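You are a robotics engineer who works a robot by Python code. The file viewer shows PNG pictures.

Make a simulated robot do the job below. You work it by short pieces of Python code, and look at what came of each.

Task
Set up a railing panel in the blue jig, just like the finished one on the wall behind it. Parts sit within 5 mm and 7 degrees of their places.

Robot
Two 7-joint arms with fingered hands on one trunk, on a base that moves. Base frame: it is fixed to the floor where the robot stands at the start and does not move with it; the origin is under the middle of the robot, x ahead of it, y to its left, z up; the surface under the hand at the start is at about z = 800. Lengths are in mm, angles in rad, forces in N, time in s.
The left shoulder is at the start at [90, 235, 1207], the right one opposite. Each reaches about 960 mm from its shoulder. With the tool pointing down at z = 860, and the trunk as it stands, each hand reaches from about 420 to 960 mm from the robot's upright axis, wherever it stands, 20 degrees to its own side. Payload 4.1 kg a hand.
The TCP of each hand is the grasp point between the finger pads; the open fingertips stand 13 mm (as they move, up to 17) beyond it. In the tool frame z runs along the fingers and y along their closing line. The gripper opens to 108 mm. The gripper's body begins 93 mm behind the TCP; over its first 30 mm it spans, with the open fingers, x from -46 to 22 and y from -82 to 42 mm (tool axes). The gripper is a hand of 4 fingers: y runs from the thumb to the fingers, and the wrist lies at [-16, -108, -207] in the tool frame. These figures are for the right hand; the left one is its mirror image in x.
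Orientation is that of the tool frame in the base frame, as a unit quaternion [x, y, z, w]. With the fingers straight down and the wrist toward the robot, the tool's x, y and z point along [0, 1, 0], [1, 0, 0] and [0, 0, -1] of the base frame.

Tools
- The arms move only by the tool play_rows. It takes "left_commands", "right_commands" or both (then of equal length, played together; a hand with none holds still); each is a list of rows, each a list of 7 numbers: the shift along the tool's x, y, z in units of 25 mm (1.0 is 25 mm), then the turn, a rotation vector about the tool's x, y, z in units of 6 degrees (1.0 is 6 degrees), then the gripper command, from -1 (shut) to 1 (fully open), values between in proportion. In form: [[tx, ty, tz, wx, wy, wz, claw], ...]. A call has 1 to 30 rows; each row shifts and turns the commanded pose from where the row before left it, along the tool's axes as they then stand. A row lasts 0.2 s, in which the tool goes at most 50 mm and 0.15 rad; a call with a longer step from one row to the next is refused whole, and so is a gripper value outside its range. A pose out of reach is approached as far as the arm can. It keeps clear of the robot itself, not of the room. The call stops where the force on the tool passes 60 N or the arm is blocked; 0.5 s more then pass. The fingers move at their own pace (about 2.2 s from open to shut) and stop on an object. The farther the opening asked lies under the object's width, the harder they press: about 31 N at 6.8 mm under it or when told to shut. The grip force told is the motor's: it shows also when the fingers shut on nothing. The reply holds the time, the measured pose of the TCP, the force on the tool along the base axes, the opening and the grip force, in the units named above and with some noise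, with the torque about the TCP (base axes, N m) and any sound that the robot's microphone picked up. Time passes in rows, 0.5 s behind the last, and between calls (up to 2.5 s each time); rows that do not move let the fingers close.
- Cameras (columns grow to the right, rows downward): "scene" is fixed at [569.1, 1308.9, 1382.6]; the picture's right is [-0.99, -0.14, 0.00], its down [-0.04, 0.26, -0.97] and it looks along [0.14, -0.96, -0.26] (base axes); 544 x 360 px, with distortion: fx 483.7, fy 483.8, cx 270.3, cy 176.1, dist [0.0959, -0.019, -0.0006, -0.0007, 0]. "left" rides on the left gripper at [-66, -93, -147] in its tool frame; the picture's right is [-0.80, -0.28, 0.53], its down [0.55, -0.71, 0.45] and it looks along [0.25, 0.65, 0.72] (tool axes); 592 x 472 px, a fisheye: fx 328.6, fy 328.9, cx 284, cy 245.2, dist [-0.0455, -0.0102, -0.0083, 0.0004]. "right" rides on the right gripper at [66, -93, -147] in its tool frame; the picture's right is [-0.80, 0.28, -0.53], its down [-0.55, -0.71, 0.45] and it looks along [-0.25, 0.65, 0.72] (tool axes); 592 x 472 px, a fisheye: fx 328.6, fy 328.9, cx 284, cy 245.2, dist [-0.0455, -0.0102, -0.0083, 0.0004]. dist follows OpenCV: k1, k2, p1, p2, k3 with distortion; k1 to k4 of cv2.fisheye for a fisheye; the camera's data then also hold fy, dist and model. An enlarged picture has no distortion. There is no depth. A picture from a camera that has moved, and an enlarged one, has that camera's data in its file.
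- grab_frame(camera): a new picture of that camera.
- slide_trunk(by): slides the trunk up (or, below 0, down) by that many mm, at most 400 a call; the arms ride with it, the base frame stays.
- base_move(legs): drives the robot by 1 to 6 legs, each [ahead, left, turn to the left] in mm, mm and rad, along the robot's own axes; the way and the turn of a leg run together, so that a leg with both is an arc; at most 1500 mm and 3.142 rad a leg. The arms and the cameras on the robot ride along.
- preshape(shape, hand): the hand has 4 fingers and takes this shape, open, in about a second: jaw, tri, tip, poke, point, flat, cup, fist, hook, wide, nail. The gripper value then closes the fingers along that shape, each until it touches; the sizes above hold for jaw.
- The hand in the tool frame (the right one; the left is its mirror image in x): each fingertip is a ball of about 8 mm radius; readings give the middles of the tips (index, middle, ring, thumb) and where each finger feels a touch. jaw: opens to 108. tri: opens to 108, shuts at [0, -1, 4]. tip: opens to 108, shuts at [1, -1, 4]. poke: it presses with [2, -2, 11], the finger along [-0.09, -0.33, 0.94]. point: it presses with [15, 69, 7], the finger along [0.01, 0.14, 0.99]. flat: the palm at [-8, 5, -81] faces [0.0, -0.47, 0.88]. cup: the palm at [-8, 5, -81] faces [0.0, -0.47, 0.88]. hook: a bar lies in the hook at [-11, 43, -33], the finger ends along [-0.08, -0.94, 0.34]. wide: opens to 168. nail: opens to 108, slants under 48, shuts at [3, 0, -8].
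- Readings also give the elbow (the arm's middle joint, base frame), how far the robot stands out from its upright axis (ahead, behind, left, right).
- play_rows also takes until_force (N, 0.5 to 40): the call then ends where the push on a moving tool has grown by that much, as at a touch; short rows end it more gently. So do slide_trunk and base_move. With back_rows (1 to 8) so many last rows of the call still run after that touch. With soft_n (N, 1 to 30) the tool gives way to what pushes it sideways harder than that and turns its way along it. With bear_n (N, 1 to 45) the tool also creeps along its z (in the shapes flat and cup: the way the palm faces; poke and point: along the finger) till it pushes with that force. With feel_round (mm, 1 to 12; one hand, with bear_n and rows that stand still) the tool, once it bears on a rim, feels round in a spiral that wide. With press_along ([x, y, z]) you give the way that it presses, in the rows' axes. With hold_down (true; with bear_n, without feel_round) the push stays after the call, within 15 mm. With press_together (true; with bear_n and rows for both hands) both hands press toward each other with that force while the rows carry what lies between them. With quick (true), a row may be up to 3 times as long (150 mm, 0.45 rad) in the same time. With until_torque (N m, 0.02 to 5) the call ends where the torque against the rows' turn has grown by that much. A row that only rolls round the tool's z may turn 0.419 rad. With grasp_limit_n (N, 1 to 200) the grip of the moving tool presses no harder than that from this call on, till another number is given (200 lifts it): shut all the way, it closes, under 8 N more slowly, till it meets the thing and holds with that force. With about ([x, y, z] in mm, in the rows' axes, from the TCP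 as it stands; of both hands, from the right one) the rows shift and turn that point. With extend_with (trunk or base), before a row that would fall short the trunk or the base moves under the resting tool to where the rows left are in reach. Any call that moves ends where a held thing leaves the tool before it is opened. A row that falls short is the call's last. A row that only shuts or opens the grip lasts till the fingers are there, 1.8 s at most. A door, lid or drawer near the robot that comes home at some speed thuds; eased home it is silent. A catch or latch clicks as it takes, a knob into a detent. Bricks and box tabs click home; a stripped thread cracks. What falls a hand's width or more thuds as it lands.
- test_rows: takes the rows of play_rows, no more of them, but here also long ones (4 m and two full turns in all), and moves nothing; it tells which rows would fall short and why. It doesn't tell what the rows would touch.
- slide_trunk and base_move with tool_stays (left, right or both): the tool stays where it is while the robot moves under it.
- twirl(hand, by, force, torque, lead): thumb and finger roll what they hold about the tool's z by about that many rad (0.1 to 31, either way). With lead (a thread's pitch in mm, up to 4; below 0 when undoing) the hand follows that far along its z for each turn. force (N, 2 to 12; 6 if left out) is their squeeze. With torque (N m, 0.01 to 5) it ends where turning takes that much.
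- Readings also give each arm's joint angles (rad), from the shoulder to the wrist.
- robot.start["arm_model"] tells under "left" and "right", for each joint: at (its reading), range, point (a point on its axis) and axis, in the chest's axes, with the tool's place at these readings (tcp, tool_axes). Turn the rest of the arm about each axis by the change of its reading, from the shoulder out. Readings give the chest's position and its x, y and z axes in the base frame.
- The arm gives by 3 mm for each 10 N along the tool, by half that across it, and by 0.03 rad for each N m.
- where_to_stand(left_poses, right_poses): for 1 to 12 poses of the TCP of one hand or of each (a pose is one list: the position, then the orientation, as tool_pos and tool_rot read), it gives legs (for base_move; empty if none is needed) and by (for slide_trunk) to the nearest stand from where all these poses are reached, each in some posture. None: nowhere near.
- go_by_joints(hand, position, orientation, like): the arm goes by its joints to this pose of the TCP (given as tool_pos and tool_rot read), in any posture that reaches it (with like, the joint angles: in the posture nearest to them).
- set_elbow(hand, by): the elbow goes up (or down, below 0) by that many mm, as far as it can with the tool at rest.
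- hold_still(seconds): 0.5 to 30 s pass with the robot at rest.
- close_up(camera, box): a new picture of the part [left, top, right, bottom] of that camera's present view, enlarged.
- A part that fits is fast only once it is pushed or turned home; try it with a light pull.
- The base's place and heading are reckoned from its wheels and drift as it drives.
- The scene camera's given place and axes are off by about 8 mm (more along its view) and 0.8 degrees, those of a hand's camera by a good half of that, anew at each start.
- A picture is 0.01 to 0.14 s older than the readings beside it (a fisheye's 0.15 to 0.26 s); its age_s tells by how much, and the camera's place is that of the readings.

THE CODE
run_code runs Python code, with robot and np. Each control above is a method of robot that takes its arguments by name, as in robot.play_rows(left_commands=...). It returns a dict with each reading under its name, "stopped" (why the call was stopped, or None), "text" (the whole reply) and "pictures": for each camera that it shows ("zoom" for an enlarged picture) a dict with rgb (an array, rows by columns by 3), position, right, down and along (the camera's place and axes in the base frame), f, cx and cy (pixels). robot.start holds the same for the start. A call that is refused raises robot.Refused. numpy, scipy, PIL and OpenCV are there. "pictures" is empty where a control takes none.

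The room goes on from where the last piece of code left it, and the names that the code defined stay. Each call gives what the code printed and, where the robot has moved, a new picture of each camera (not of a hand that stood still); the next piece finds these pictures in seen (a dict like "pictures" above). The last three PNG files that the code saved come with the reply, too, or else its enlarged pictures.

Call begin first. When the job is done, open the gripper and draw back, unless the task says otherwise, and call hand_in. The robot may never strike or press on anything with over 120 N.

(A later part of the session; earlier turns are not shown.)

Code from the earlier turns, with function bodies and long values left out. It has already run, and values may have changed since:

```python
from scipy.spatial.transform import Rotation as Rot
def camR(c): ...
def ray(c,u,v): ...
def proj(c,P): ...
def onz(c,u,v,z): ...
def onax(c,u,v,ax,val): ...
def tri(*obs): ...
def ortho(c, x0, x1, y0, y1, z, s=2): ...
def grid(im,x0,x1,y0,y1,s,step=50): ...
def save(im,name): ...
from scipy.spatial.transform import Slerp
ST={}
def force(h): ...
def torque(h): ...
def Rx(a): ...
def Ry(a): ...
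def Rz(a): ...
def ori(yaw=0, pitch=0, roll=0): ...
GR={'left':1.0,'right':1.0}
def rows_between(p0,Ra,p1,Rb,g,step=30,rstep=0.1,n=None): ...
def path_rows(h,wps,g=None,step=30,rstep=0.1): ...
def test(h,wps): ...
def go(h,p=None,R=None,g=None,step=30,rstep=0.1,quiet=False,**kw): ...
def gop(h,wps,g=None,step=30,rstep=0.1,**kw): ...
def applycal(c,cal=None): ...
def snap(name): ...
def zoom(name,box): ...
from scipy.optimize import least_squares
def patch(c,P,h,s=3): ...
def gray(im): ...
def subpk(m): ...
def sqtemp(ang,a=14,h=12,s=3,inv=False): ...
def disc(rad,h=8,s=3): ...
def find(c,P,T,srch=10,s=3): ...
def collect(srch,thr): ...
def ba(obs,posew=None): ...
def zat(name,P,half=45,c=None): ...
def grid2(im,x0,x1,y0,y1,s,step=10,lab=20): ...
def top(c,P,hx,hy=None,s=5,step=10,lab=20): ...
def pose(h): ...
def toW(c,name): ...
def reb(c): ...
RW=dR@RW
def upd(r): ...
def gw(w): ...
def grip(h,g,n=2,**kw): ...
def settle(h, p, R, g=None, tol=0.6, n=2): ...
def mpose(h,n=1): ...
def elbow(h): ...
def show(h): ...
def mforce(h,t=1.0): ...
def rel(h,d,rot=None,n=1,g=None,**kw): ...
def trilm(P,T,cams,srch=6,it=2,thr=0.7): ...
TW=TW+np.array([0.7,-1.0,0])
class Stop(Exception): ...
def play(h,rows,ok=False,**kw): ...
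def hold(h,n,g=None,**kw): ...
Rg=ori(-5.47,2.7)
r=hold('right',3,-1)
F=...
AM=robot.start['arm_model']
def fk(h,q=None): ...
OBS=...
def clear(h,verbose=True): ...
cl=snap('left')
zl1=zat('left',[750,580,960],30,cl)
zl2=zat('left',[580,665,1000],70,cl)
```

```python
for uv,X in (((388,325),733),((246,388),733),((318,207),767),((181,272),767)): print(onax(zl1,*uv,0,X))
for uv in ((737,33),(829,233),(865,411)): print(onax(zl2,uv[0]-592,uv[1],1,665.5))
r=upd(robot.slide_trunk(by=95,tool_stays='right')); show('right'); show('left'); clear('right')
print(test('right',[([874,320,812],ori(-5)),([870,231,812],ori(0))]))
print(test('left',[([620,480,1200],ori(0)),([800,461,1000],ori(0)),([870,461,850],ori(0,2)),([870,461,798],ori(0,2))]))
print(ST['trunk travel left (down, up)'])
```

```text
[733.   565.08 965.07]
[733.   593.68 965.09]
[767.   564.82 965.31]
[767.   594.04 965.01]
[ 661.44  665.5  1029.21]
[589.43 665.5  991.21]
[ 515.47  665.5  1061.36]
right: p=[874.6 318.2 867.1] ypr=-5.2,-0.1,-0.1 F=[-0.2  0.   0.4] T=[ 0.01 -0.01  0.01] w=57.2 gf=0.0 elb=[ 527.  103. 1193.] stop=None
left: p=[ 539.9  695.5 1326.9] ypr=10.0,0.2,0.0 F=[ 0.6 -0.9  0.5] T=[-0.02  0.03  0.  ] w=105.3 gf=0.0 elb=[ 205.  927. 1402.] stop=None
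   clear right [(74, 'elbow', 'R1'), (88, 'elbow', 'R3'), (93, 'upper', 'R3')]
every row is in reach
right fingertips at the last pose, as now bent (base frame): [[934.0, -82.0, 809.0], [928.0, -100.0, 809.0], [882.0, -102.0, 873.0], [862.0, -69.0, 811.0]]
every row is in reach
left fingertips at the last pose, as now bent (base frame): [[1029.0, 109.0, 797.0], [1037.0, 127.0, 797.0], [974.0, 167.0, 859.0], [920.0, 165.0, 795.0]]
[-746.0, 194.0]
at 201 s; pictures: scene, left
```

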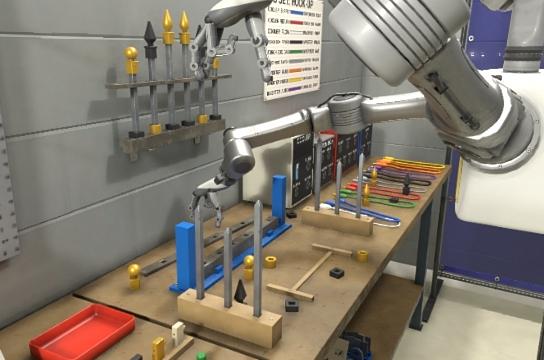

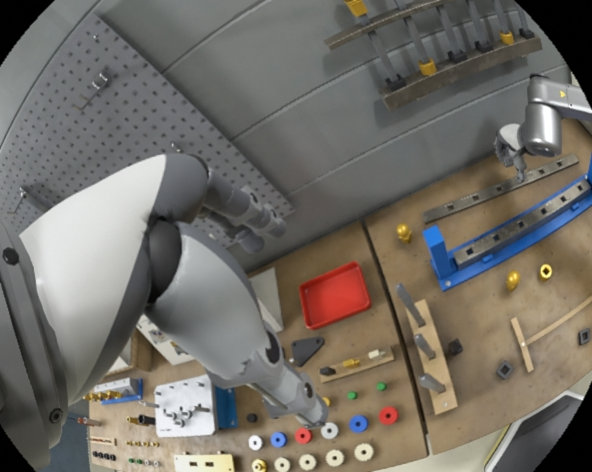

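```python
OBS['postR']=(750,96.5,965,23); OBS['postL']=(750,579.5,965,23)
def railfit(cams,ctr,yaw,z,srch=10,thr=0.75,verbose=True):
    S=[];Qs=[]
    for c in cams:
        for i in range(6):
            s_=175-70*i; P=np.array([ctr[0]-s_*np.sin(np.radians(yaw)),ctr[1]+s_*np.cos(np.radians(yaw)),z])
            sc,Q=find(c,P,sqtemp(yaw,16),srch)
            if sc>thr: S.append(s_);Qs.append(Q[:2])
    S=np.array(S,float);Qs=np.array(Qs)
    co=np.linalg.lstsq(np.stack([np.ones_like(S),S],1),Qs,rcond=None)[0]
    yw=np.degrees(np.arctan2(-co[1,0],co[1,1]))
    if verbose: print('rail',co[0].round(1),'yaw',round(yw,2),'scale',np.linalg.norm(co[1]).round(4),'n',len(S),'res',np.abs(Qs-co[0]-S[:,None]*co[1]).max().round(1))
    return co[0],yw
c=snap('right'); ctr,yw=railfit([c],(874,321),-5,808.5)
Rg=ori(yw,0)
grip('right',gw(44))
go('right',[*ctr,822],Rg,step=10); settle('right',[*ctr,816],Rg,n=3); show('right')
r=hold('right',5,bear_n=1.5); show('right')
r=hold('right',4,-1,grasp_limit_n=7); show('right'); print(ST.get('right_touch'))
z0=pose('right')[0][2]
for k in (1,2,3):
    go('right',[ctr[0]+(868-ctr[0])*k/3,ctr[1]+(231-ctr[1])*k/3,z0],ori(yw*(1-k/3)),step=6,rstep=0.02); clear('right'); print(ST.get('right_touch'))
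```

```text
rail [874.4 323. ] yaw -5.88 scale 0.9974 n 4 res 1.2
right: p=[874.8 318.8 866.7] ypr=-5.2,-0.1,-0.1 F=[-1.4 -0.9  0.2] T=[ 0.   -0.01 -0.01] w=42.2 gf=0.1 elb=[ 528.  103. 1189.] stop=None
   tips [[8.4, 29.7, 3.9], [-10.6, 29.3, 5.3], [-26.3, -9.1, -58.7], [-2.2, -29.6, 3.1]] {}
right: p=[874.7 322.8 823.1] ypr=-5.8,0.2,0.1 F=[-0.2  0.2  1. ] T=[-0.02 -0.02 -0.02] w=42.3 gf=0.1 elb=[ 523.  124. 1165.] stop=None
right: p=[874.6 322.  817.2] ypr=-5.7,-0.2,-0.0 F=[ 0.4 -0.4  0.1] T=[-0.   -0.02  0.01] w=42.3 gf=0.1 elb=[ 522.  129. 1161.] stop=None
right: p=[874.9 322.2 813.6] ypr=-5.7,-0.1,-0.2 F=[-0.   1.   0.5] T=[ 0.02  0.02 -0.02] w=42.3 gf=0.2 elb=[ 519.  132. 1156.] stop=None
right: p=[874.7 322.6 813.4] ypr=-5.7,-0.2,-0.0 F=[ 1.1 -0.6  0.9] T=[-0.    0.04  0.02] w=26.5 gf=7.7 elb=[ 519.  132. 1156.] stop=None
[[9.2, 13.1, 3.9], [-10.2, 13.5, 3.7], None, [-0.7, -16.9, 3.6]]
right: p=[871.7 294.7 813.7] ypr=-3.9,0.2,0.3 F=[ 0.7  3.1 -0.5] T=[ 0.01  0.03 -0.03] w=25.9 gf=6.7 elb=[ 524.   93. 1162.] stop=None
   clear right [(45, 'elbow', 'R1'), (57, 'elbow', 'R3'), (62, 'upper', 'R3')]
[[10.2, 14.5, 3.9], [-8.8, 14.0, 3.7], None, [-1.2, -16.8, 4.0]]
right: p=[869.3 259.2 814.1] ypr=-2.0,0.2,0.0 F=[-1.1  1.4 -0.5] T=[ 0.01  0.03 -0.03] w=26.8 gf=7.5 elb=[ 522.   59. 1167.] stop=None
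   clear right [(16, 'elbow', 'R1'), (38, 'fore', 'R1'), (43, 'elbow', 'R3')]
[[9.4, 14.6, 3.5], [-8.5, 13.2, 4.0], None, [-2.5, -17.0, 4.5]]
right: p=[868.8 232.5 813.7] ypr=-0.3,-0.1,-0.1 F=[ 0.5  4.1 -0.4] T=[-0.01  0.06 -0.05] w=26.8 gf=6.6 elb=[ 515.   37. 1165.] stop=None
   clear right [(-5, 'elbow', 'R1'), (17, 'fore', 'R1'), (33, 'elbow', 'R3')]
[[10.6, 14.5, 3.7], [-8.9, 13.4, 4.5], None, [-1.9, -16.9, 3.8]]
at 215 s; pictures: scene, right
```

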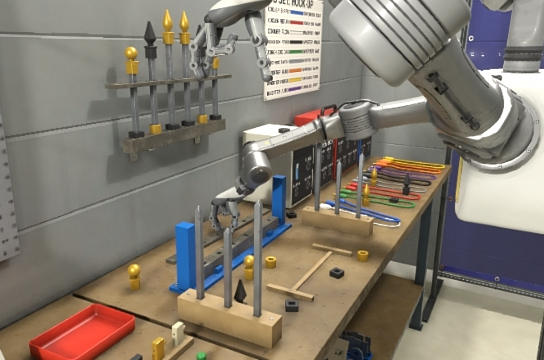

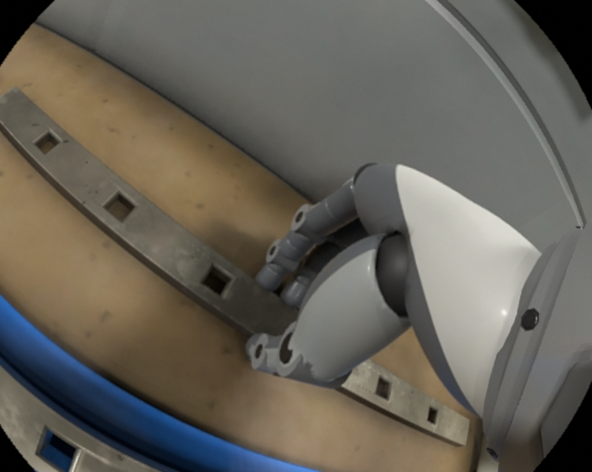

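```python
z3=zoom('scene',[280,85,400,165])
r=upd(robot.set_elbow(hand='right',by=30)); show('right'); clear('right')
z4=zoom('scene',[280,85,400,165])
print(proj(toW(robot.grab_frame(camera='scene')['pictures']['scene'],'scene'),[[649,11,1093],fk('right')[0][4]]))
```

```text
right: p=[869.6 230.5 815. ] ypr=-0.3,-0.1,-0.1 F=[-0.8  4.  -0.6] T=[ 0.01  0.07 -0.07] w=26.6 gf=7.1 elb=[ 522.   47. 1192.] stop=None
   clear right [(15, 'elbow', 'R1'), (36, 'fore', 'R1'), (54, 'palm', 'postR')]
[[322.93 140.29]
 [323.76 124.94]]
at 216 s; pictures: scene, 336_zoom.png, 338_zoom.png
```

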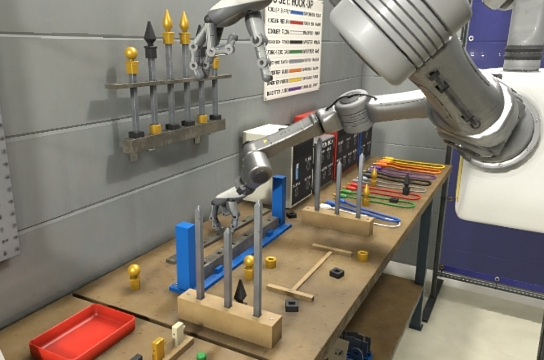

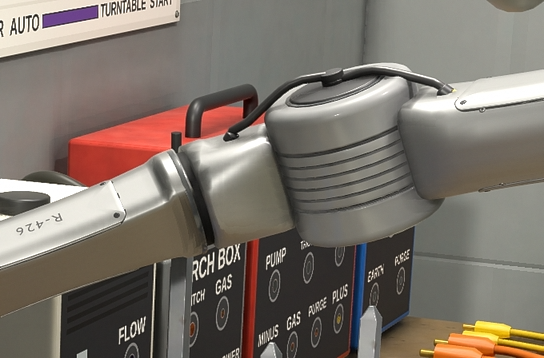

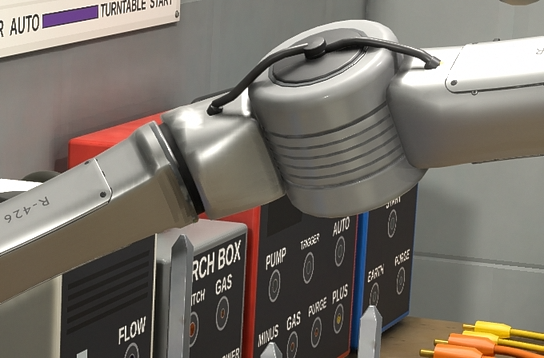

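```python
rel('right',[0,1,-0.8])
r=hold('right',4,-1,grasp_limit_n=13); show('right'); print(ST.get('right_touch'),ST['right_fingertips'])
for i in range(4):
    rel('right',[0,0,2.5],n=2,ok=True); F=mforce('right',0.5); print(pose('right')[0].round(1),F.round(1),torque('right').round(2),ST.get('right_touch'),ST['right_width'])
F=mforce('right',3); print(pose('right')[0].round(1),F.round(1),ST.get('right_touch'),ST['right_width'])
z=zoom('right',[200,230,360,390])
```

```text
right: p=[869.6 231.  814.7] ypr=-0.4,-0.3,-0.2 F=[-1.3  0.2  2.7] T=[-0.    0.03 -0.02] w=26.0 gf=12.8 elb=[ 524.   51. 1191.] stop=None
[[9.2, 14.0, 3.7], [-10.0, 13.2, 3.9], None, [-1.8, -16.3, 3.9]] [[9.4, 18.7, 3.8], [-10.2, 17.9, 4.6], [-26.5, -3.3, -71.5], [-1.2, -23.1, 3.0]]
[869.6 230.9 815.3] [ 0.7  1.1 -1.1] [-0.01  0.01  0.  ] [[9.0, 13.4, 4.2], [-9.2, 13.2, 4.5], None, [-2.4, -16.5, 4.6]] 25.9
[870.4 232.  819. ] [-0.5  0.5  4.2] [ 0.05 -0.03 -0.1 ] [[10.8, 13.8, 11.5], [-4.2, 12.3, 11.3], None, [-5.5, -18.6, 11.4]] 20.7
[870.2 232.2 819.1] [ 1.2 -1.6  0.7] [ 0.02 -0.07 -0.07] [[10.9, 13.4, 11.2], [-5.3, 11.7, 11.1], None, [-4.6, -17.5, 11.4]] 20.4
[869.4 232.2 820.8] [-0.7 -0.4 -3.7] [ 0.03 -0.01 -0.08] [[12.0, 12.6, 11.7], [-5.1, 11.6, 11.2], None, [-6.0, -18.6, 10.5]] 19.8
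[869.4 231.  822.1] [-0.3 -0.2 -0.2] [[12.0, 12.6, 11.7], [-5.1, 11.6, 11.2], None, [-6.0, -18.6, 10.5]] 0.0
at 227 s; pictures: scene, right, 352_zoom.png
```

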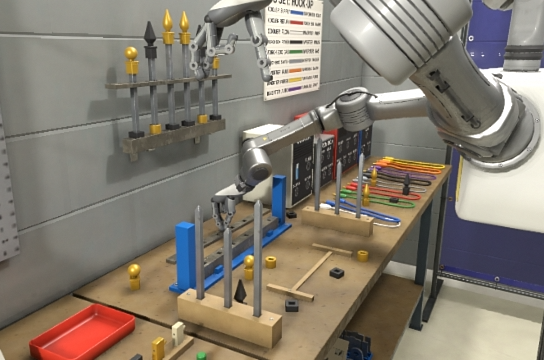

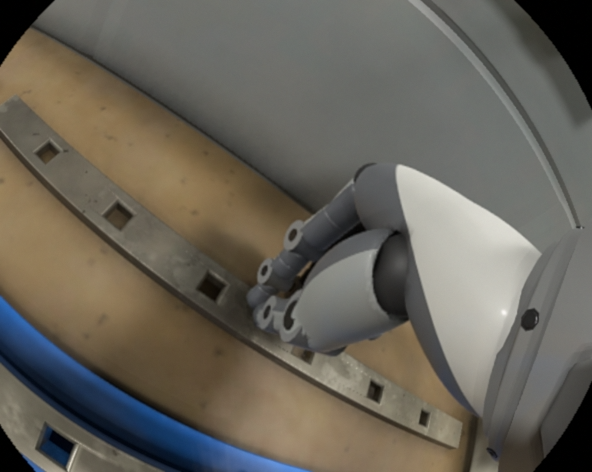

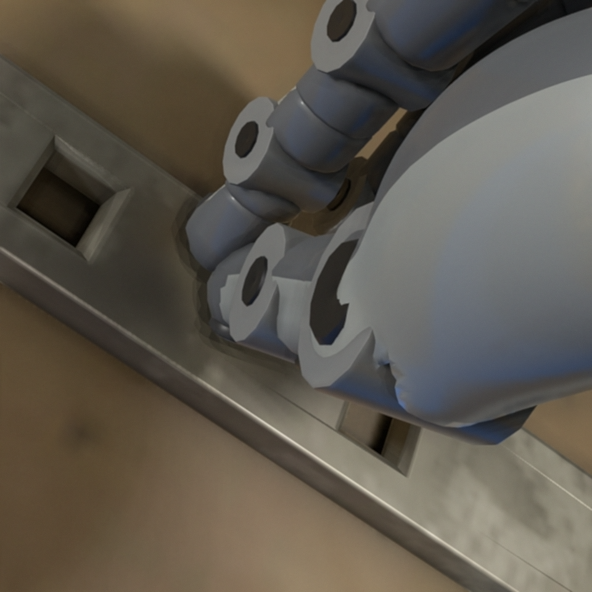

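```python
hold('right',2,gw(56),ok=True,grasp_limit_n=200)
go('right',[868,232,870],ori(0),step=10,ok=True); go('right',[868,232,870],ori(0),step=10); clear('right')
c=snap('right'); ctr,yw=railfit([c],(868,232),-0.5,807.5)
upd(robot.preshape(shape='nail',hand='left')); GR['left']=1
go('left',[600,500,1220],ori(0),g=gw(42)); clear('left')
go('left',[740,470,1060],ori(0)); clear('left')
go('left',[850,465,950],ori(0)); clear('left')
```

```text
right: p=[866.6 234.3 870.4] ypr=-0.0,0.3,-0.0 F=[-0.  -0.2 -0.8] T=[-0.02 -0.02  0.  ] w=55.8 gf=0.1 elb=[ 523.   31. 1236.] stop=None
right: p=[868.9 231.  870.2] ypr=-0.0,-0.3,-0.1 F=[ 0.3  0.9 -0.4] T=[-0.02 -0.05  0.01] w=55.8 gf=0.1 elb=[ 523.   28. 1230.] stop=None
   clear right [(46, 'elbow', 'R1'), (61, 'fore', 'R1'), (72, 'palm', 'postR')]
rail [868.1 234.1] yaw -3.02 scale 1.0027 n 4 res 1.2
left: p=[ 601.8  496.5 1217.7] ypr=-0.4,-0.1,0.1 F=[-0.2 -0.3 -0.6] T=[-0.04  0.04  0.04] w=40.7 gf=0.0 elb=[ 388.  840. 1405.] stop=None
   clear left [(237, 'palm', 'L3'), (262, 'elbow', 'L3'), (263, 'palm', 'L1')]
left: p=[ 742.1  473.7 1062.3] ypr=0.3,-0.1,0.5 F=[-1.2 -0.1  0.2] T=[ 0.01 -0.02 -0.02] w=41.1 gf=0.0 elb=[ 468.  785. 1299.] stop=None
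   clear left [(117, 'elbow', 'L3'), (137, 'fore', 'L3'), (168, 'palm', 'L1')]
left: p=[847.6 465.2 949.6] ypr=0.3,0.1,-0.5 F=[0.3 0.6 0.1] T=[-0.03 -0.03 -0.01] w=41.1 gf=0.1 elb=[ 501.  727. 1227.] stop=None
   clear left [(46, 'elbow', 'L3'), (70, 'fore', 'L3'), (76, 'elbow', 'L1')]
at 238 s; pictures: scene, right, left
```

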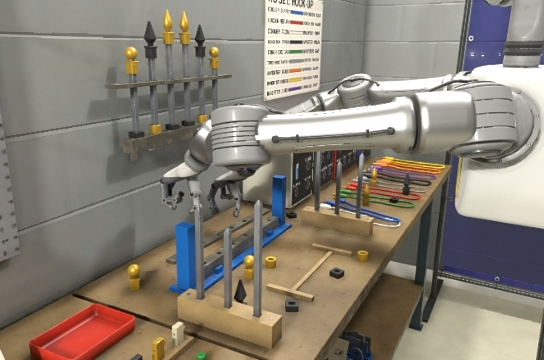

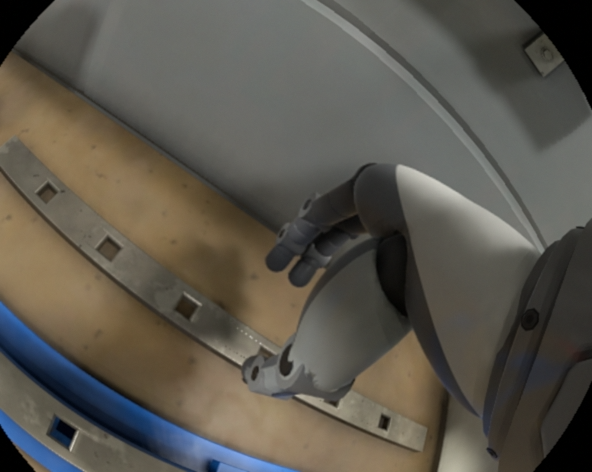

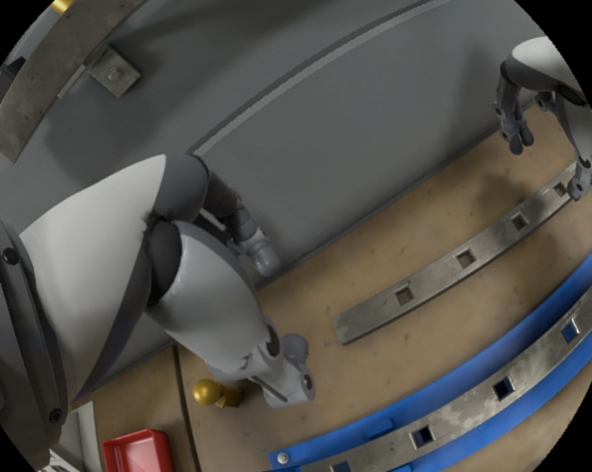

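```python
def safego(h,p,R,dz=30,minc=35,g=None):
    p0,Ra=pose(h); p=np.array(p,float); n=int(max(1,np.ceil(np.linalg.norm(p-p0)/dz)))
    sl=Slerp([0,1],Rot.from_matrix([Ra,R]))
    for i in range(1,n+1):
        if clear(h,False)<minc+20:
            e0=elbow(h)[2]; upd(robot.set_elbow(hand=h,by=40)); print('   elbow up',round(elbow(h)[2]-e0))
            if clear(h,False)<minc-20: clear(h); raise Stop('too near')
        go(h,p0+(p-p0)*i/n,sl(i/n).as_matrix(),g=g,step=15,quiet=True)
    show(h); clear(h)
cl=snap('left'); ctr,yw=railfit([cl,c],ctr,yw,807.5)
u=np.array([-np.sin(np.radians(yw)),np.cos(np.radians(yw))])
E=ctr+228*u; print(E)
safego('left',[*E,830],ori(yw,1.0))
cl=snap('left'); z=zat('left',[*E,807.5],60,cl); save(top(z,[*E,807.5],40,60,8,5,10),'a.png')
```

```text
rail [868.8 232.5] yaw -3.09 scale 1.0002 n 8 res 2.9
[881.07 460.21]
   elbow up 36
   elbow up 39
   elbow up 33
   elbow up 36
left: p=[881.4 461.  830. ] ypr=-3.3,1.0,-0.1 F=[-0.1  0.2  0.6] T=[ 0.02 -0.03 -0.02] w=41.1 gf=0.1 elb=[ 536.  609. 1262.] stop=None
   clear left [(42, 'palm', 'postL'), (42, 'wrist', 'postL'), (56, 'fore', 'postL')]
at 247 s; pictures: scene, left, a.png
```

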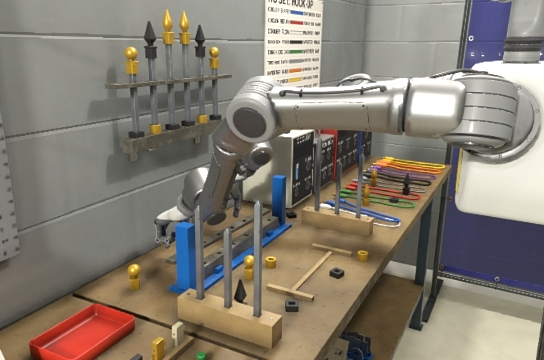

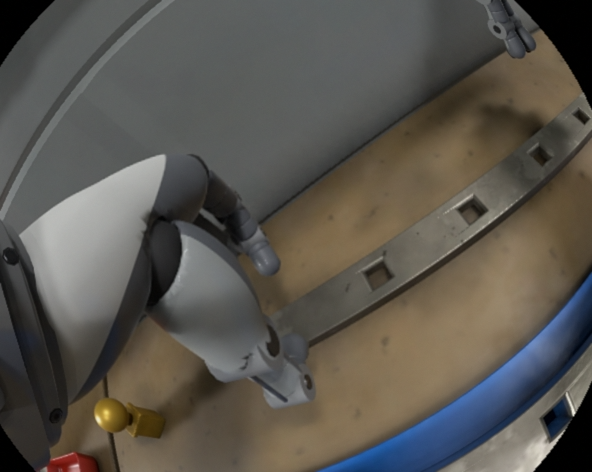

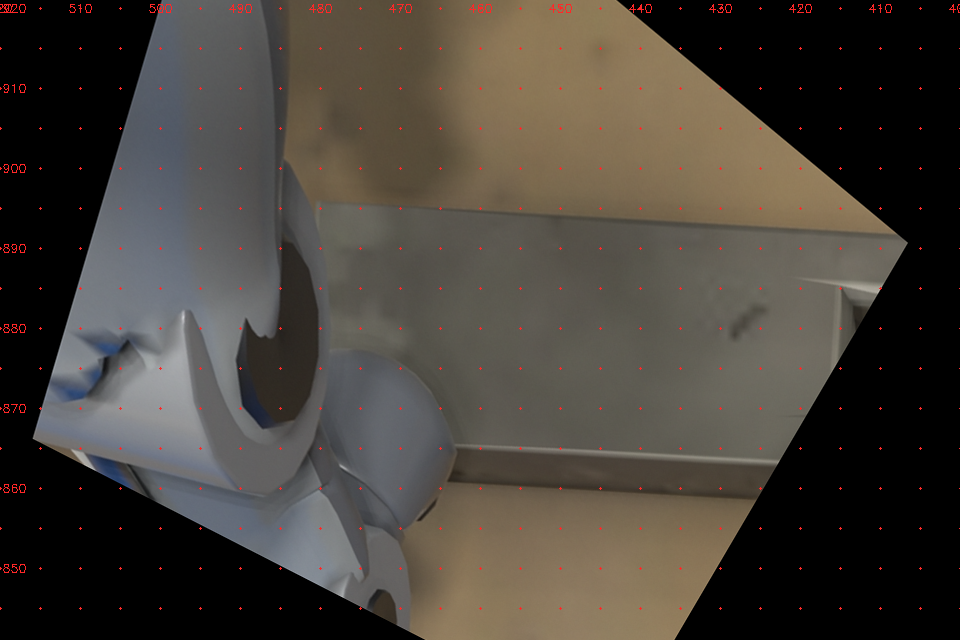

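```python
Rl=ori(-3.1,1.0)
go('left',[880.2,463,810],Rl,step=6); settle('left',[880.2,463,810],Rl,n=2); show('left'); clear('left')
r=hold('left',12,bear_n=4); show('left'); print(ST.get('left_touch'),ST['left_fingertips'])
r=hold('left',7,-1,bear_n=4,grasp_limit_n=25); show('left'); print(ST.get('left_touch'),ST['left_fingertips'])
for i in range(3):
    rel('left',[0,0,4],n=1,ok=True); F=mforce('left',0.5); print(pose('left')[0].round(1),F.round(1),torque('left').round(2),ST.get('left_touch'),ST['left_width'])
z=zoom('left',[220,220,400,400])
c=snap('right'); z2=zat('right',[880,460,810],35,c)
```

```text
left: p=[881.  462.4 809.4] ypr=-3.4,1.1,-0.2 F=[ 0.6 -0.3  1.1] T=[ 0.01  0.01 -0.02] w=41.1 gf=0.0 elb=[ 532.  618. 1232.] stop=None
left: p=[881.4 463.4 810.8] ypr=-2.8,1.0,-0.2 F=[-0.1  0.9  0.3] T=[-0.01 -0.    0.03] w=41.1 gf=0.0 elb=[ 530.  632. 1224.] stop=None
   clear left [(32, 'wrist', 'postL'), (34, 'palm', 'postL'), (40, 'fore', 'postL')]
left: p=[880.3 464.1 801.3] ypr=-2.8,1.0,-0.2 F=[-1.7  0.6  4.2] T=[-0.02  0.06 -0.03] w=42.6 gf=0.1 elb=[ 528.  629. 1212.] stop=None
[[-3.8, 27.0, 0.7], None, None, [-3.1, -26.2, 0.3]] [[-0.2, 27.9, -7.9], [10.3, -3.6, -50.5], [27.2, -7.2, -61.0], [0.8, -29.1, -8.9]]
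left: p=[881.  464.6 799.7] ypr=-2.6,0.9,-0.2 F=[-0.8  0.4  4.7] T=[-0.02  0.07  0.03] w=25.6 gf=24.3 elb=[ 530.  630. 1212.] stop=None
[[-2.3, 14.7, -8.6], None, None, [0.6, -14.6, -4.3]] [[-1.9, 19.2, -8.0], [10.5, -4.0, -59.7], [26.6, -6.2, -67.5], [-0.3, -21.1, -9.5]]
[881.6 463.5 800.8] [ 0.4  0.1 -3.6] [-0.03  0.05  0.07] [[-1.8, 14.6, -7.5], None, None, [1.9, -14.9, -6.7]] 24.8
[881.3 464.1 803.8] [ 0.2 -0.8 -5.2] [-0.01  0.03  0.08] [[-1.9, 15.7, -8.1], None, None, [0.9, -15.5, -5.6]] 24.2
[879.7 465.4 807.1] [-0.4 -0.2 -5.4] [-0.01  0.03  0.07] [[-1.8, 15.1, -8.8], None, None, [0.8, -15.3, -5.9]] 24.1
at 259 s; pictures: scene, left, 389_zoom.png, 391_zoom.png
```

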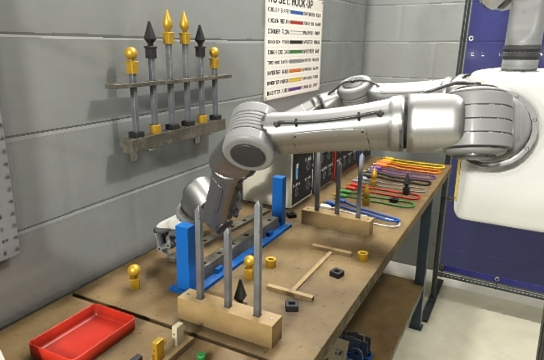

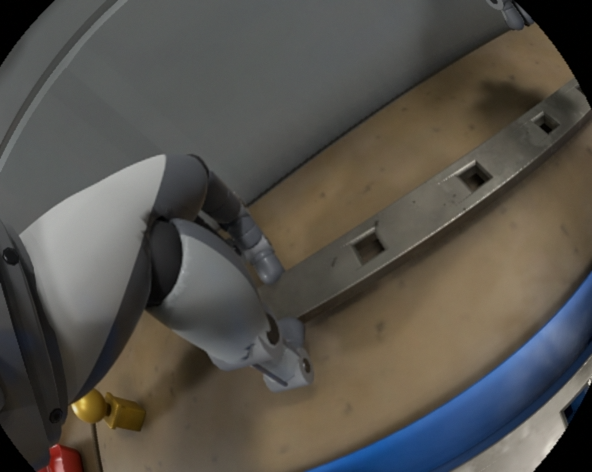

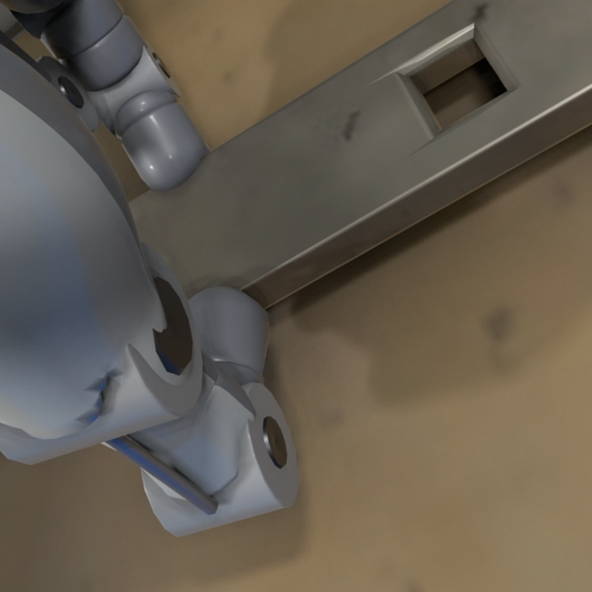

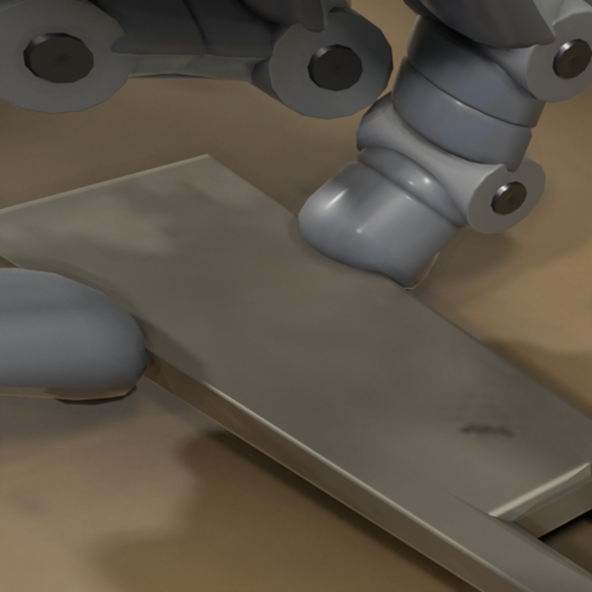

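```python
rel('left',[0,0,15],n=4); F=mforce('left',0.5); show('left'); print(F,ST.get('left_touch'))
hl=pose('left')[0][2]-800.5; hm=hl*248.5/480; tilt=np.degrees(hl/480); print(hm,tilt)
c=snap('right'); cl=snap('left')
def railfit3(cams,ctr,yaw,z,tilt,srch=8,thr=0.75):
    out=[]
    for c in cams:
        for i in range(6):
            s_=175-70*i; P=np.array([ctr[0]-s_*np.sin(np.radians(yaw)),ctr[1]+s_*np.cos(np.radians(yaw)),z+s_*np.radians(tilt)])
            sc,Q=find(c,P,sqtemp(yaw,16),srch)
            if sc>thr: print(c['name'],i,round(sc,2),(Q-P)[:2].round(1)); out.append((Q-P)[:2])
    return np.array(out)
d=railfit3([c,cl],ctr,yw,809+hm,tilt)
C=ctr+np.median(d,0); print(C)
Rg=ori(yw,2,tilt)
safego('right',[*C,840],Rg,g=gw(48),minc=20)
print(mforce('left',0.5),ST.get('left_touch'))
```

```text
left: p=[880.  464.5 824.1] ypr=-3.1,1.3,0.1 F=[-0.3 -2.1 -5.3] T=[0.03 0.07 0.09] w=24.1 gf=24.6 elb=[ 527.  645. 1226.] stop=None
[-0.01 -2.14 -5.44] [[-1.9, 15.4, -8.0], None, None, [1.8, -15.0, -5.9]]
12.217916666666678 2.81704249272655
right 0 0.85 [-0.8 -2.4]
right 1 0.95 [-1.2 -1.6]
right 2 0.77 [-2.9 -0.8]
right 5 0.9 [-1.   0.1]
left 1 0.88 [-2.2 -0.2]
left 2 0.76 [-2.6  0.2]
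[867.11 232.03]
   elbow up 38
right: p=[865.3 229.6 838.9] ypr=-3.4,1.9,3.0 F=[1.3 0.1 0.3] T=[-0.05 -0.05  0.  ] w=47.2 gf=0.0 elb=[ 529.   64. 1257.] stop=None
   clear right [(50, 'palm', 'postR'), (50, 'wrist', 'postR'), (66, 'elbow', 'R1')]
[-0.15 -0.7  -5.31] [[-2.3, 15.3, -7.6], None, None, [1.8, -15.2, -6.1]]
at 265 s; pictures: scene, right, left
```

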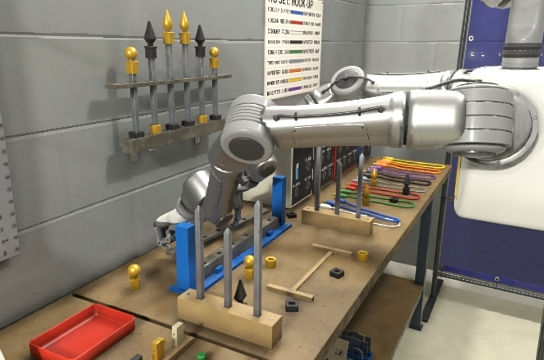

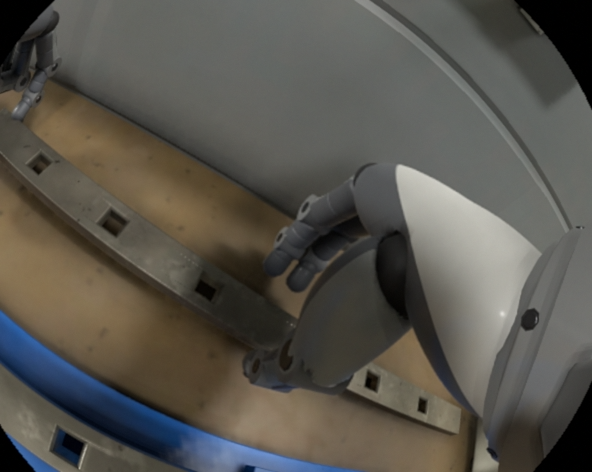

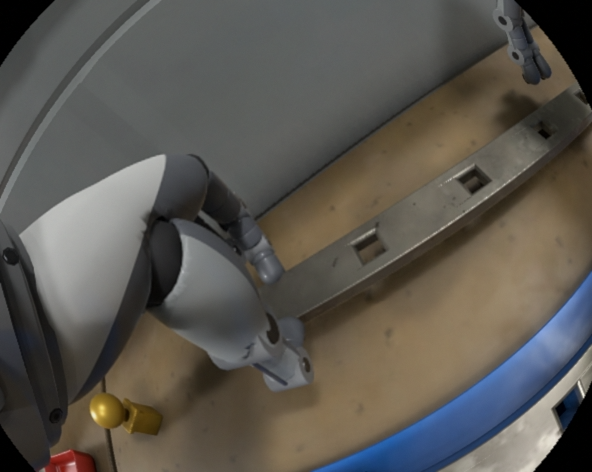

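```python
Pg=[868.5,232.6,818.3]
go('right',Pg,Rg,step=5); settle('right',Pg,Rg,n=3); show('right'); clear('right')
hold('right',5,-1,grasp_limit_n=30); show('right'); print(ST.get('right_touch'),ST['right_fingertips'])
F=mforce('right'); print('R',F,'L',RW@np.array(ST['left_mean force']),ST.get('left_touch'))
z=zoom('right',[200,230,360,390])
cl=snap('left'); z2=zat('left',[868,232,818],30,cl)
```

```text
right: p=[868.8 232.9 819.4] ypr=-3.2,2.3,2.9 F=[-0.3 -1.3 -0.5] T=[-0.02 -0.05  0.  ] w=47.2 gf=0.0 elb=[ 532.   74. 1239.] stop=None
right: p=[867.9 230.4 817.6] ypr=-3.2,2.2,2.8 F=[-0.5  0.5 -0.3] T=[ 0.01 -0.02  0.  ] w=47.2 gf=0.0 elb=[ 532.   71. 1237.] stop=None
   clear right [(48, 'palm', 'postR'), (48, 'wrist', 'postR'), (52, 'elbow', 'R1')]
right: p=[867.6 230.  817.3] ypr=-3.5,1.9,2.7 F=[-1.6 -2.3 -0.4] T=[ 0.01  0.04 -0.12] w=20.5 gf=29.8 elb=[ 529.   72. 1233.] stop=None
[[9.4, 12.9, 4.3], [-7.7, 12.2, 3.6], None, [-0.3, -17.5, 2.7]] [[11.3, 18.1, 3.8], [-8.4, 17.1, 4.2], [-27.0, -5.7, -70.0], [-0.9, -22.6, 2.7]]
R [-1.77 -1.08  0.22] L [ 0.86  0.04 -5.25] [[-1.4, 14.3, -7.6], None, None, [2.0, -15.6, -5.9]]
at 274 s; pictures: scene, right, 411_zoom.png, 413_zoom.png
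```

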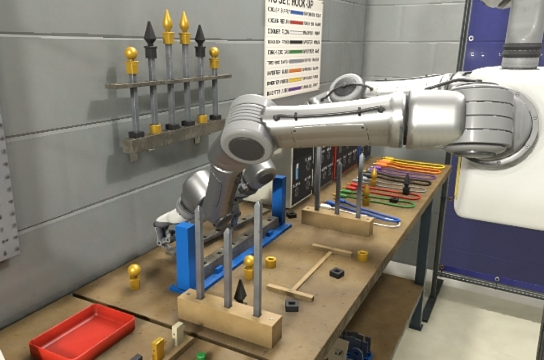

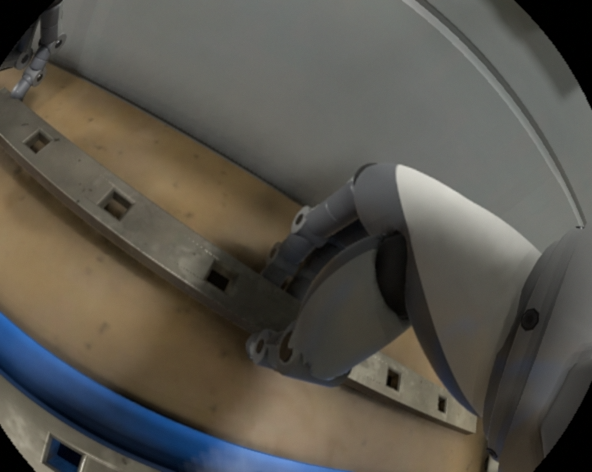

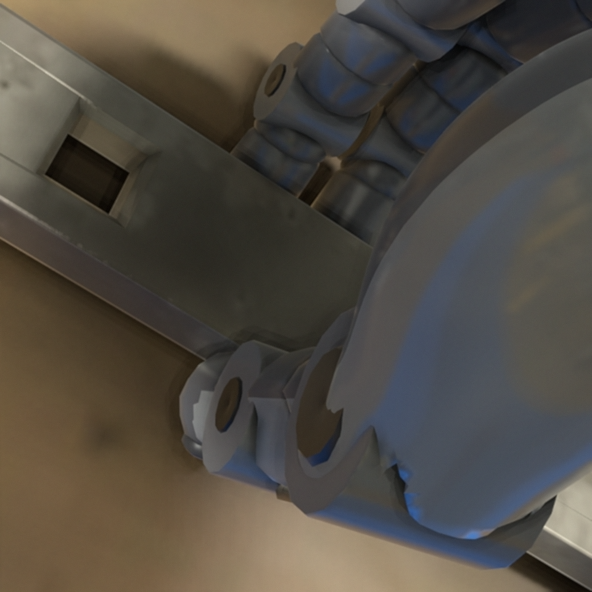

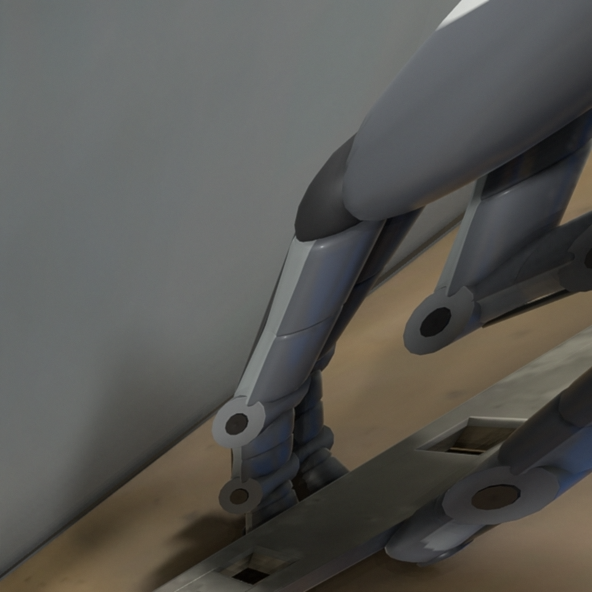

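```python
rel('right',[0,0,3.5],n=2); F=mforce('right',0.5); print('R',F,'L',RW@np.array(ST['left_mean force']))
hold('left',3,gw(44),ok=True); F=mforce('right',1); show('right'); print('R',F,ST.get('right_touch'))
p,_=pose('right')
go('right',p+[0,0,6],ori(yw,2,0),step=3,rstep=0.015)
for i in range(3):
    F=mforce('right',2); print(F.round(1),torque('right').round(2),ST.get('right_touch'),ST['right_width'])
go('left',pose('left')[0]+[0,0,60],None,step=15); clear('left')
c=snap('right'); cl=snap('left')
for i in range(6):
    s_=175-70*i; P=np.array([867-s_*np.sin(np.radians(yw)),232+s_*np.cos(np.radians(yw)),828])
    print(i,trilm(P,sqtemp(yw,16),[c,cl],srch=10))
```

```text
R [-1.36  0.29 -7.55] L [ 0.91 -0.69 -1.64]
right: p=[868.2 230.6 818.6] ypr=-3.2,2.0,2.8 F=[ -0.   -0.2 -11.2] T=[-0.07 -0.06  0.  ] w=19.2 gf=29.6 elb=[ 529.   70. 1239.] stop=None
R [ -0.21  -0.31 -10.78] [[9.4, 13.2, 3.9], [-10.5, 13.2, 4.0], None, [-0.1, -17.2, 3.1]]
right: p=[867.8 231.5 826.5] ypr=-3.1,2.0,0.3 F=[-0.4  0.8 -9.8] T=[-0.03 -0.05 -0.02] w=19.2 gf=30.1 elb=[ 532.   78. 1243.] stop=None
[ -0.   -0.  -10.6] [ 0.   -0.03  0.03] [[9.1, 12.6, 4.3], [-9.8, 13.0, 4.2], None, [-0.9, -16.7, 3.8]] 19.1
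[  0.1  -0.  -10.7] [-0.03 -0.03  0.  ] [[10.2, 13.5, 4.1], [-7.6, 13.3, 4.2], None, [-1.9, -16.7, 3.1]] 18.6
[ -0.    0.3 -10.6] [-0.02 -0.03 -0.01] [[10.8, 11.7, 3.7], [-7.7, 13.5, 4.1], None, [-0.9, -17.2, 3.4]] 19.0
left: p=[878.8 465.9 886.1] ypr=-3.3,1.2,0.0 F=[ 1.3 -0.4 -1.2] T=[-0.    0.03 -0.01] w=45.2 gf=0.1 elb=[ 527.  657. 1282.] stop=None
   clear left [(65, 'palm', 'postL'), (68, 'wrist', 'postL'), (87, 'elbow', 'L3')]
0 (None, 0)
1 (array([869.38, 338.18, 821.5 ]), array([0.15, 0.15]))
2 (None, 1)
3 (None, 0)
4 (None, 1)
5 (None, 0)
at 289 s; pictures: scene, right, left
```

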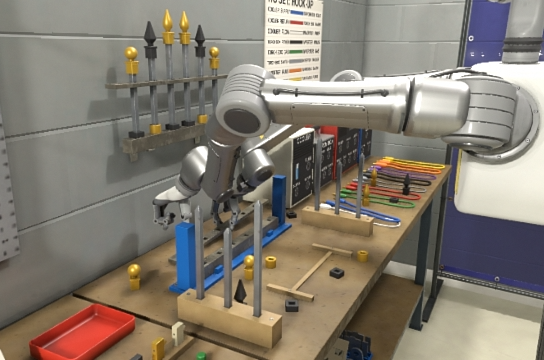

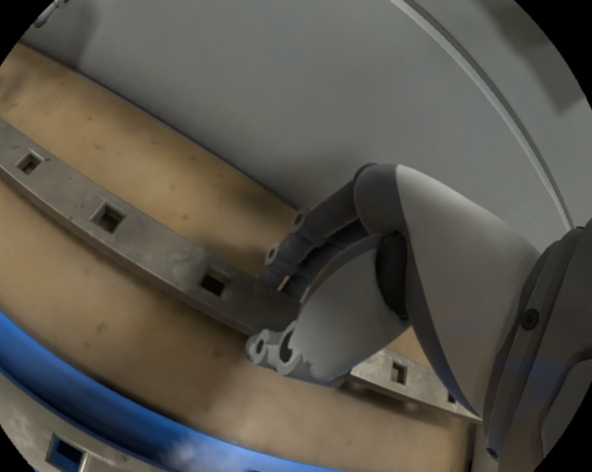

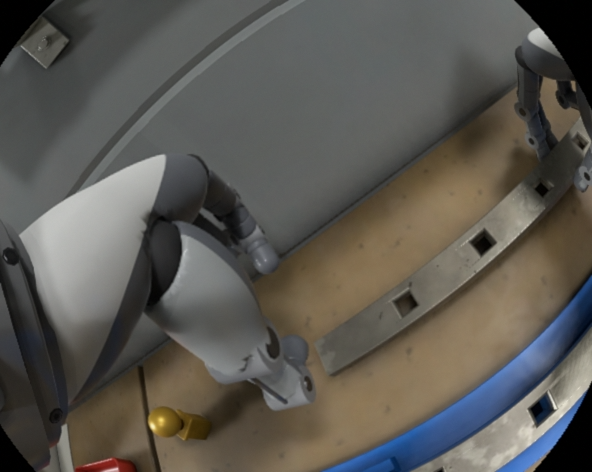

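```python
def railpose(cams,x0,verbose=True,srch=9,it=3,thr=0.72):
    # x0 = cx,cy,cz,yaw,tilt ; fit from hole detections
    x=np.array(x0,float)
    def holes(x):
        s_=175-70*np.arange(6); d=Rz(x[3])@Rx(x[4])@np.array([0,1,0.]); return x[:3]+s_[:,None]*d
    for k in range(it):
        obs=[]
        for c in cams:
            for i,P in enumerate(holes(x)):
                sc,Q=find(c,P,sqtemp(x[3],16),srch if k==0 else 5)
                if sc>thr: obs.append((c,i,proj(c,Q)[0]))
        f=lambda y: np.concatenate([proj(c,holes(y)[i])[0]-uv for c,i,uv in obs]+[(y-np.array(x0))/np.array([30,30,30,20,20])])
        s=least_squares(f,x,loss='soft_l1'); x=s.x
    if verbose: print('rail',x.round(2),'n',[(c['name'][0],i) for c,i,_ in obs],'res',np.abs(s.fun).max().round(1))
    return x
x=railpose([c,cl],[865,233,827,-2.5,-3.5])
rel('right',[0,0,15],n=5); x[2]+=15
for i in range(4):
    F=mforce('right',2); c=snap('right'); cl=snap('left'); print(F.round(1),torque('right').round(2),ST.get('right_touch'),ST['right_width']); x=railpose([c,cl],x)
show('right')
```

```text
rail [867.71 233.8  827.99  -0.93  -3.77] n [('r', 0), ('r', 1), ('r', 2), ('r', 4), ('l', 0), ('l', 1)] res 1.8
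[ -0.2  -0.2 -10.5] [-0.02 -0.04  0.03] [[9.6, 13.3, 3.8], [-11.1, 13.4, 4.3], None, [-0.7, -17.5, 2.8]] 19.9
rail [869.47 234.26 841.83  -3.24  -7.86] n [('r', 0), ('r', 1), ('r', 2), ('r', 4), ('l', 0), ('l', 1), ('l', 2)] res 2.1
[ -0.    0.1 -10.8] [-0.02 -0.05 -0.02] [[9.7, 12.5, 3.6], [-12.6, 12.5, 3.6], None, [-1.0, -16.8, 3.2]] 19.1
rail [869.3  234.17 841.53  -3.83  -8.63] n [('r', 0), ('r', 1), ('r', 2), ('r', 4), ('l', 0), ('l', 1), ('l', 2)] res 2.3
[  0.1   0.1 -10.5] [ 0.   -0.03 -0.03] [[10.7, 13.7, 3.6], [-11.5, 11.2, 3.5], None, [-0.2, -16.6, 2.5]] 19.7
rail [869.42 233.64 841.41  -5.36  -8.69] n [('r', 0), ('r', 1), ('r', 2), ('r', 4), ('l', 0), ('l', 1), ('l', 2)] res 2.3
[ -0.   -0.  -10.7] [-0.03 -0.04 -0.03] [[9.0, 12.1, 3.7], [-9.5, 13.4, 4.1], None, [-0.7, -17.0, 3.3]] 18.9
rail [869.27 234.86 841.47  -1.46  -8.54] n [('r', 0), ('r', 1), ('r', 2), ('r', 4), ('l', 0), ('l', 1), ('l', 2)] res 2.4
right: p=[868.9 231.3 842.4] ypr=-3.1,2.0,0.3 F=[ -0.9  -0.  -10.9] T=[-0.03 -0.04 -0.03] w=18.9 gf=29.6 elb=[ 533.   76. 1260.] stop=None
at 298 s; pictures: scene, right
```

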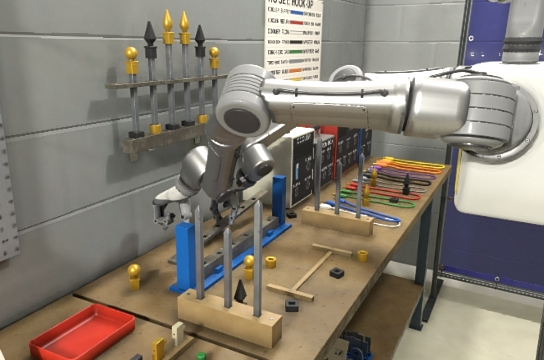

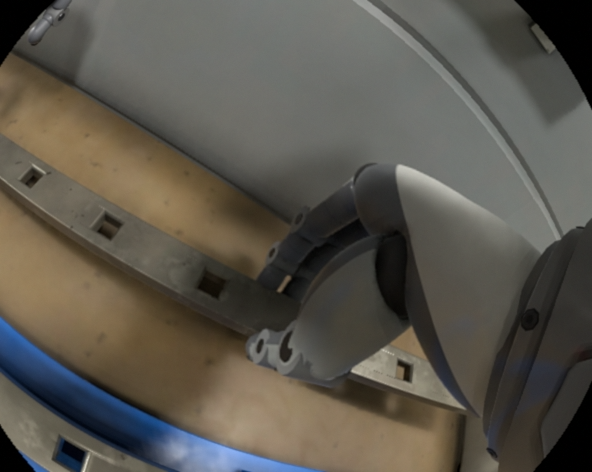

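```python
rel('right',[0,0,-3],n=2)
upd(robot.preshape(shape='tip',hand='left')); GR['left']=1
grip('left',gw(48))
for i in range(2):
    F=mforce('right',3); c=snap('right'); cl=snap('left'); print(F.round(1),torque('right').round(2)); x=railpose([c,cl],x)
d=Rz(x[3])@Rx(x[4])@np.array([0,1,0.]); Pl=x[:3]+205*d; print(Pl, x[:3]+248*d)
```

```text
left: p=[878.9 465.7 886.1] ypr=-3.3,1.2,0.0 F=[-1.   0.3  0.5] T=[-0.01 -0.01 -0.02] w=48.1 gf=0.0 elb=[ 527.  659. 1282.] stop=None
   tips [[0.0, 32.0, 3.7], [9.3, -3.0, -50.5], [26.9, -8.5, -59.8], [2.7, -32.6, 2.5]] {'right_touch': [[9.5, 13.8, 4.5], [-10.5, 13.2, 3.9], None, [-1.0, -17.3, 2.5]]}
[  0.   -0.  -10.6] [ 0.01 -0.05  0.01]
rail [867.22 234.18 837.77  -2.71  -7.62] n [('r', 0), ('r', 1), ('r', 2), ('r', 4), ('l', 0), ('l', 1), ('l', 2)] res 1.3
[  0.1  -0.  -10.6] [ 0.03 -0.05 -0.02]
rail [867.3  234.15 837.79  -3.15  -7.57] n [('r', 0), ('r', 1), ('r', 2), ('r', 4), ('l', 0), ('l', 1), ('l', 2)] res 1.4
[878.47 437.06 810.79] [880.81 479.62 805.13]
at 308 s; pictures: scene, right, left
```

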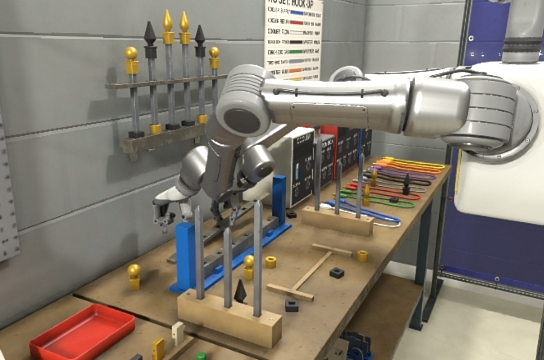

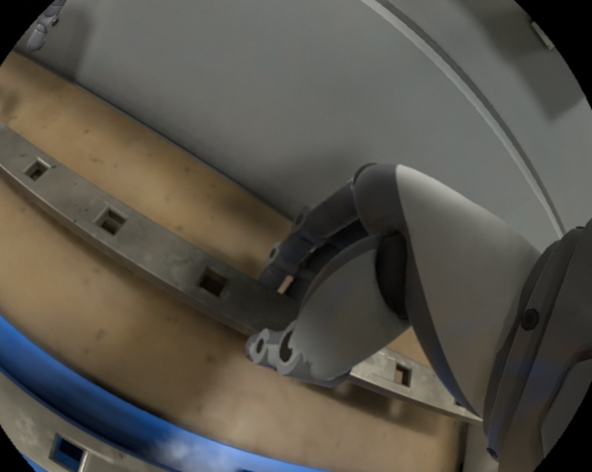

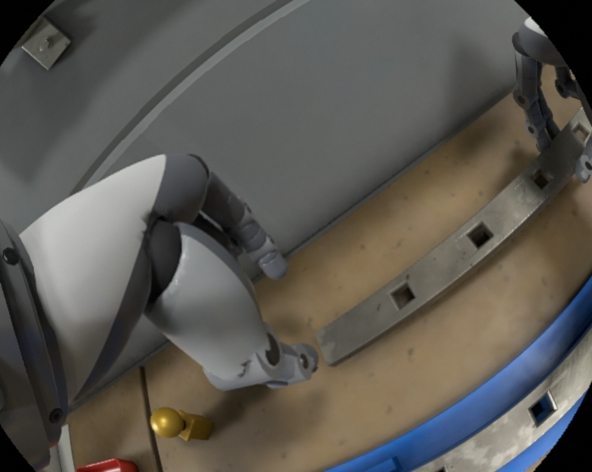

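```python
Rl=ori(-3,1)
Pg=np.array([879,439,815.])
safego('left',Pg+[0,0,25],Rl,minc=25)
print(np.linalg.norm((pose('left')[0]+pose('left')[1]@[-66,-93,-147])-(pose('right')[0]+pose('right')[1]@[66,-93,-147])))
safego('left',Pg,Rl,minc=20); settle('left',Pg,Rl); show('left')
z=zoom('left',[220,220,400,400])
```

```text
left: p=[878.  436.9 837.7] ypr=-3.2,0.8,-0.1 F=[-0.1 -0.4  0.2] T=[0.04 0.   0.02] w=48.1 gf=0.0 elb=[ 533.  630. 1236.] stop=None
   clear left [(62, 'elbow', 'L1'), (62, 'elbow', 'L3'), (65, 'palm', 'postL')]
75.4330143964445
left: p=[880.7 438.5 815.4] ypr=-3.2,0.8,-0.0 F=[-0.7  0.5  0.1] T=[-0.    0.04  0.01] w=48.1 gf=0.1 elb=[ 529.  626. 1215.] stop=None
   clear left [(46, 'elbow', 'L3'), (47, 'elbow', 'L1'), (56, 'wrist', 'postL')]
left: p=[879.  439.2 814.4] ypr=-3.2,1.4,-0.2 F=[ 0.7  0.5 -0.2] T=[0.01 0.   0.  ] w=48.2 gf=0.0 elb=[ 527.  630. 1214.] stop=None
at 314 s; pictures: scene, left, 458_zoom.png
```

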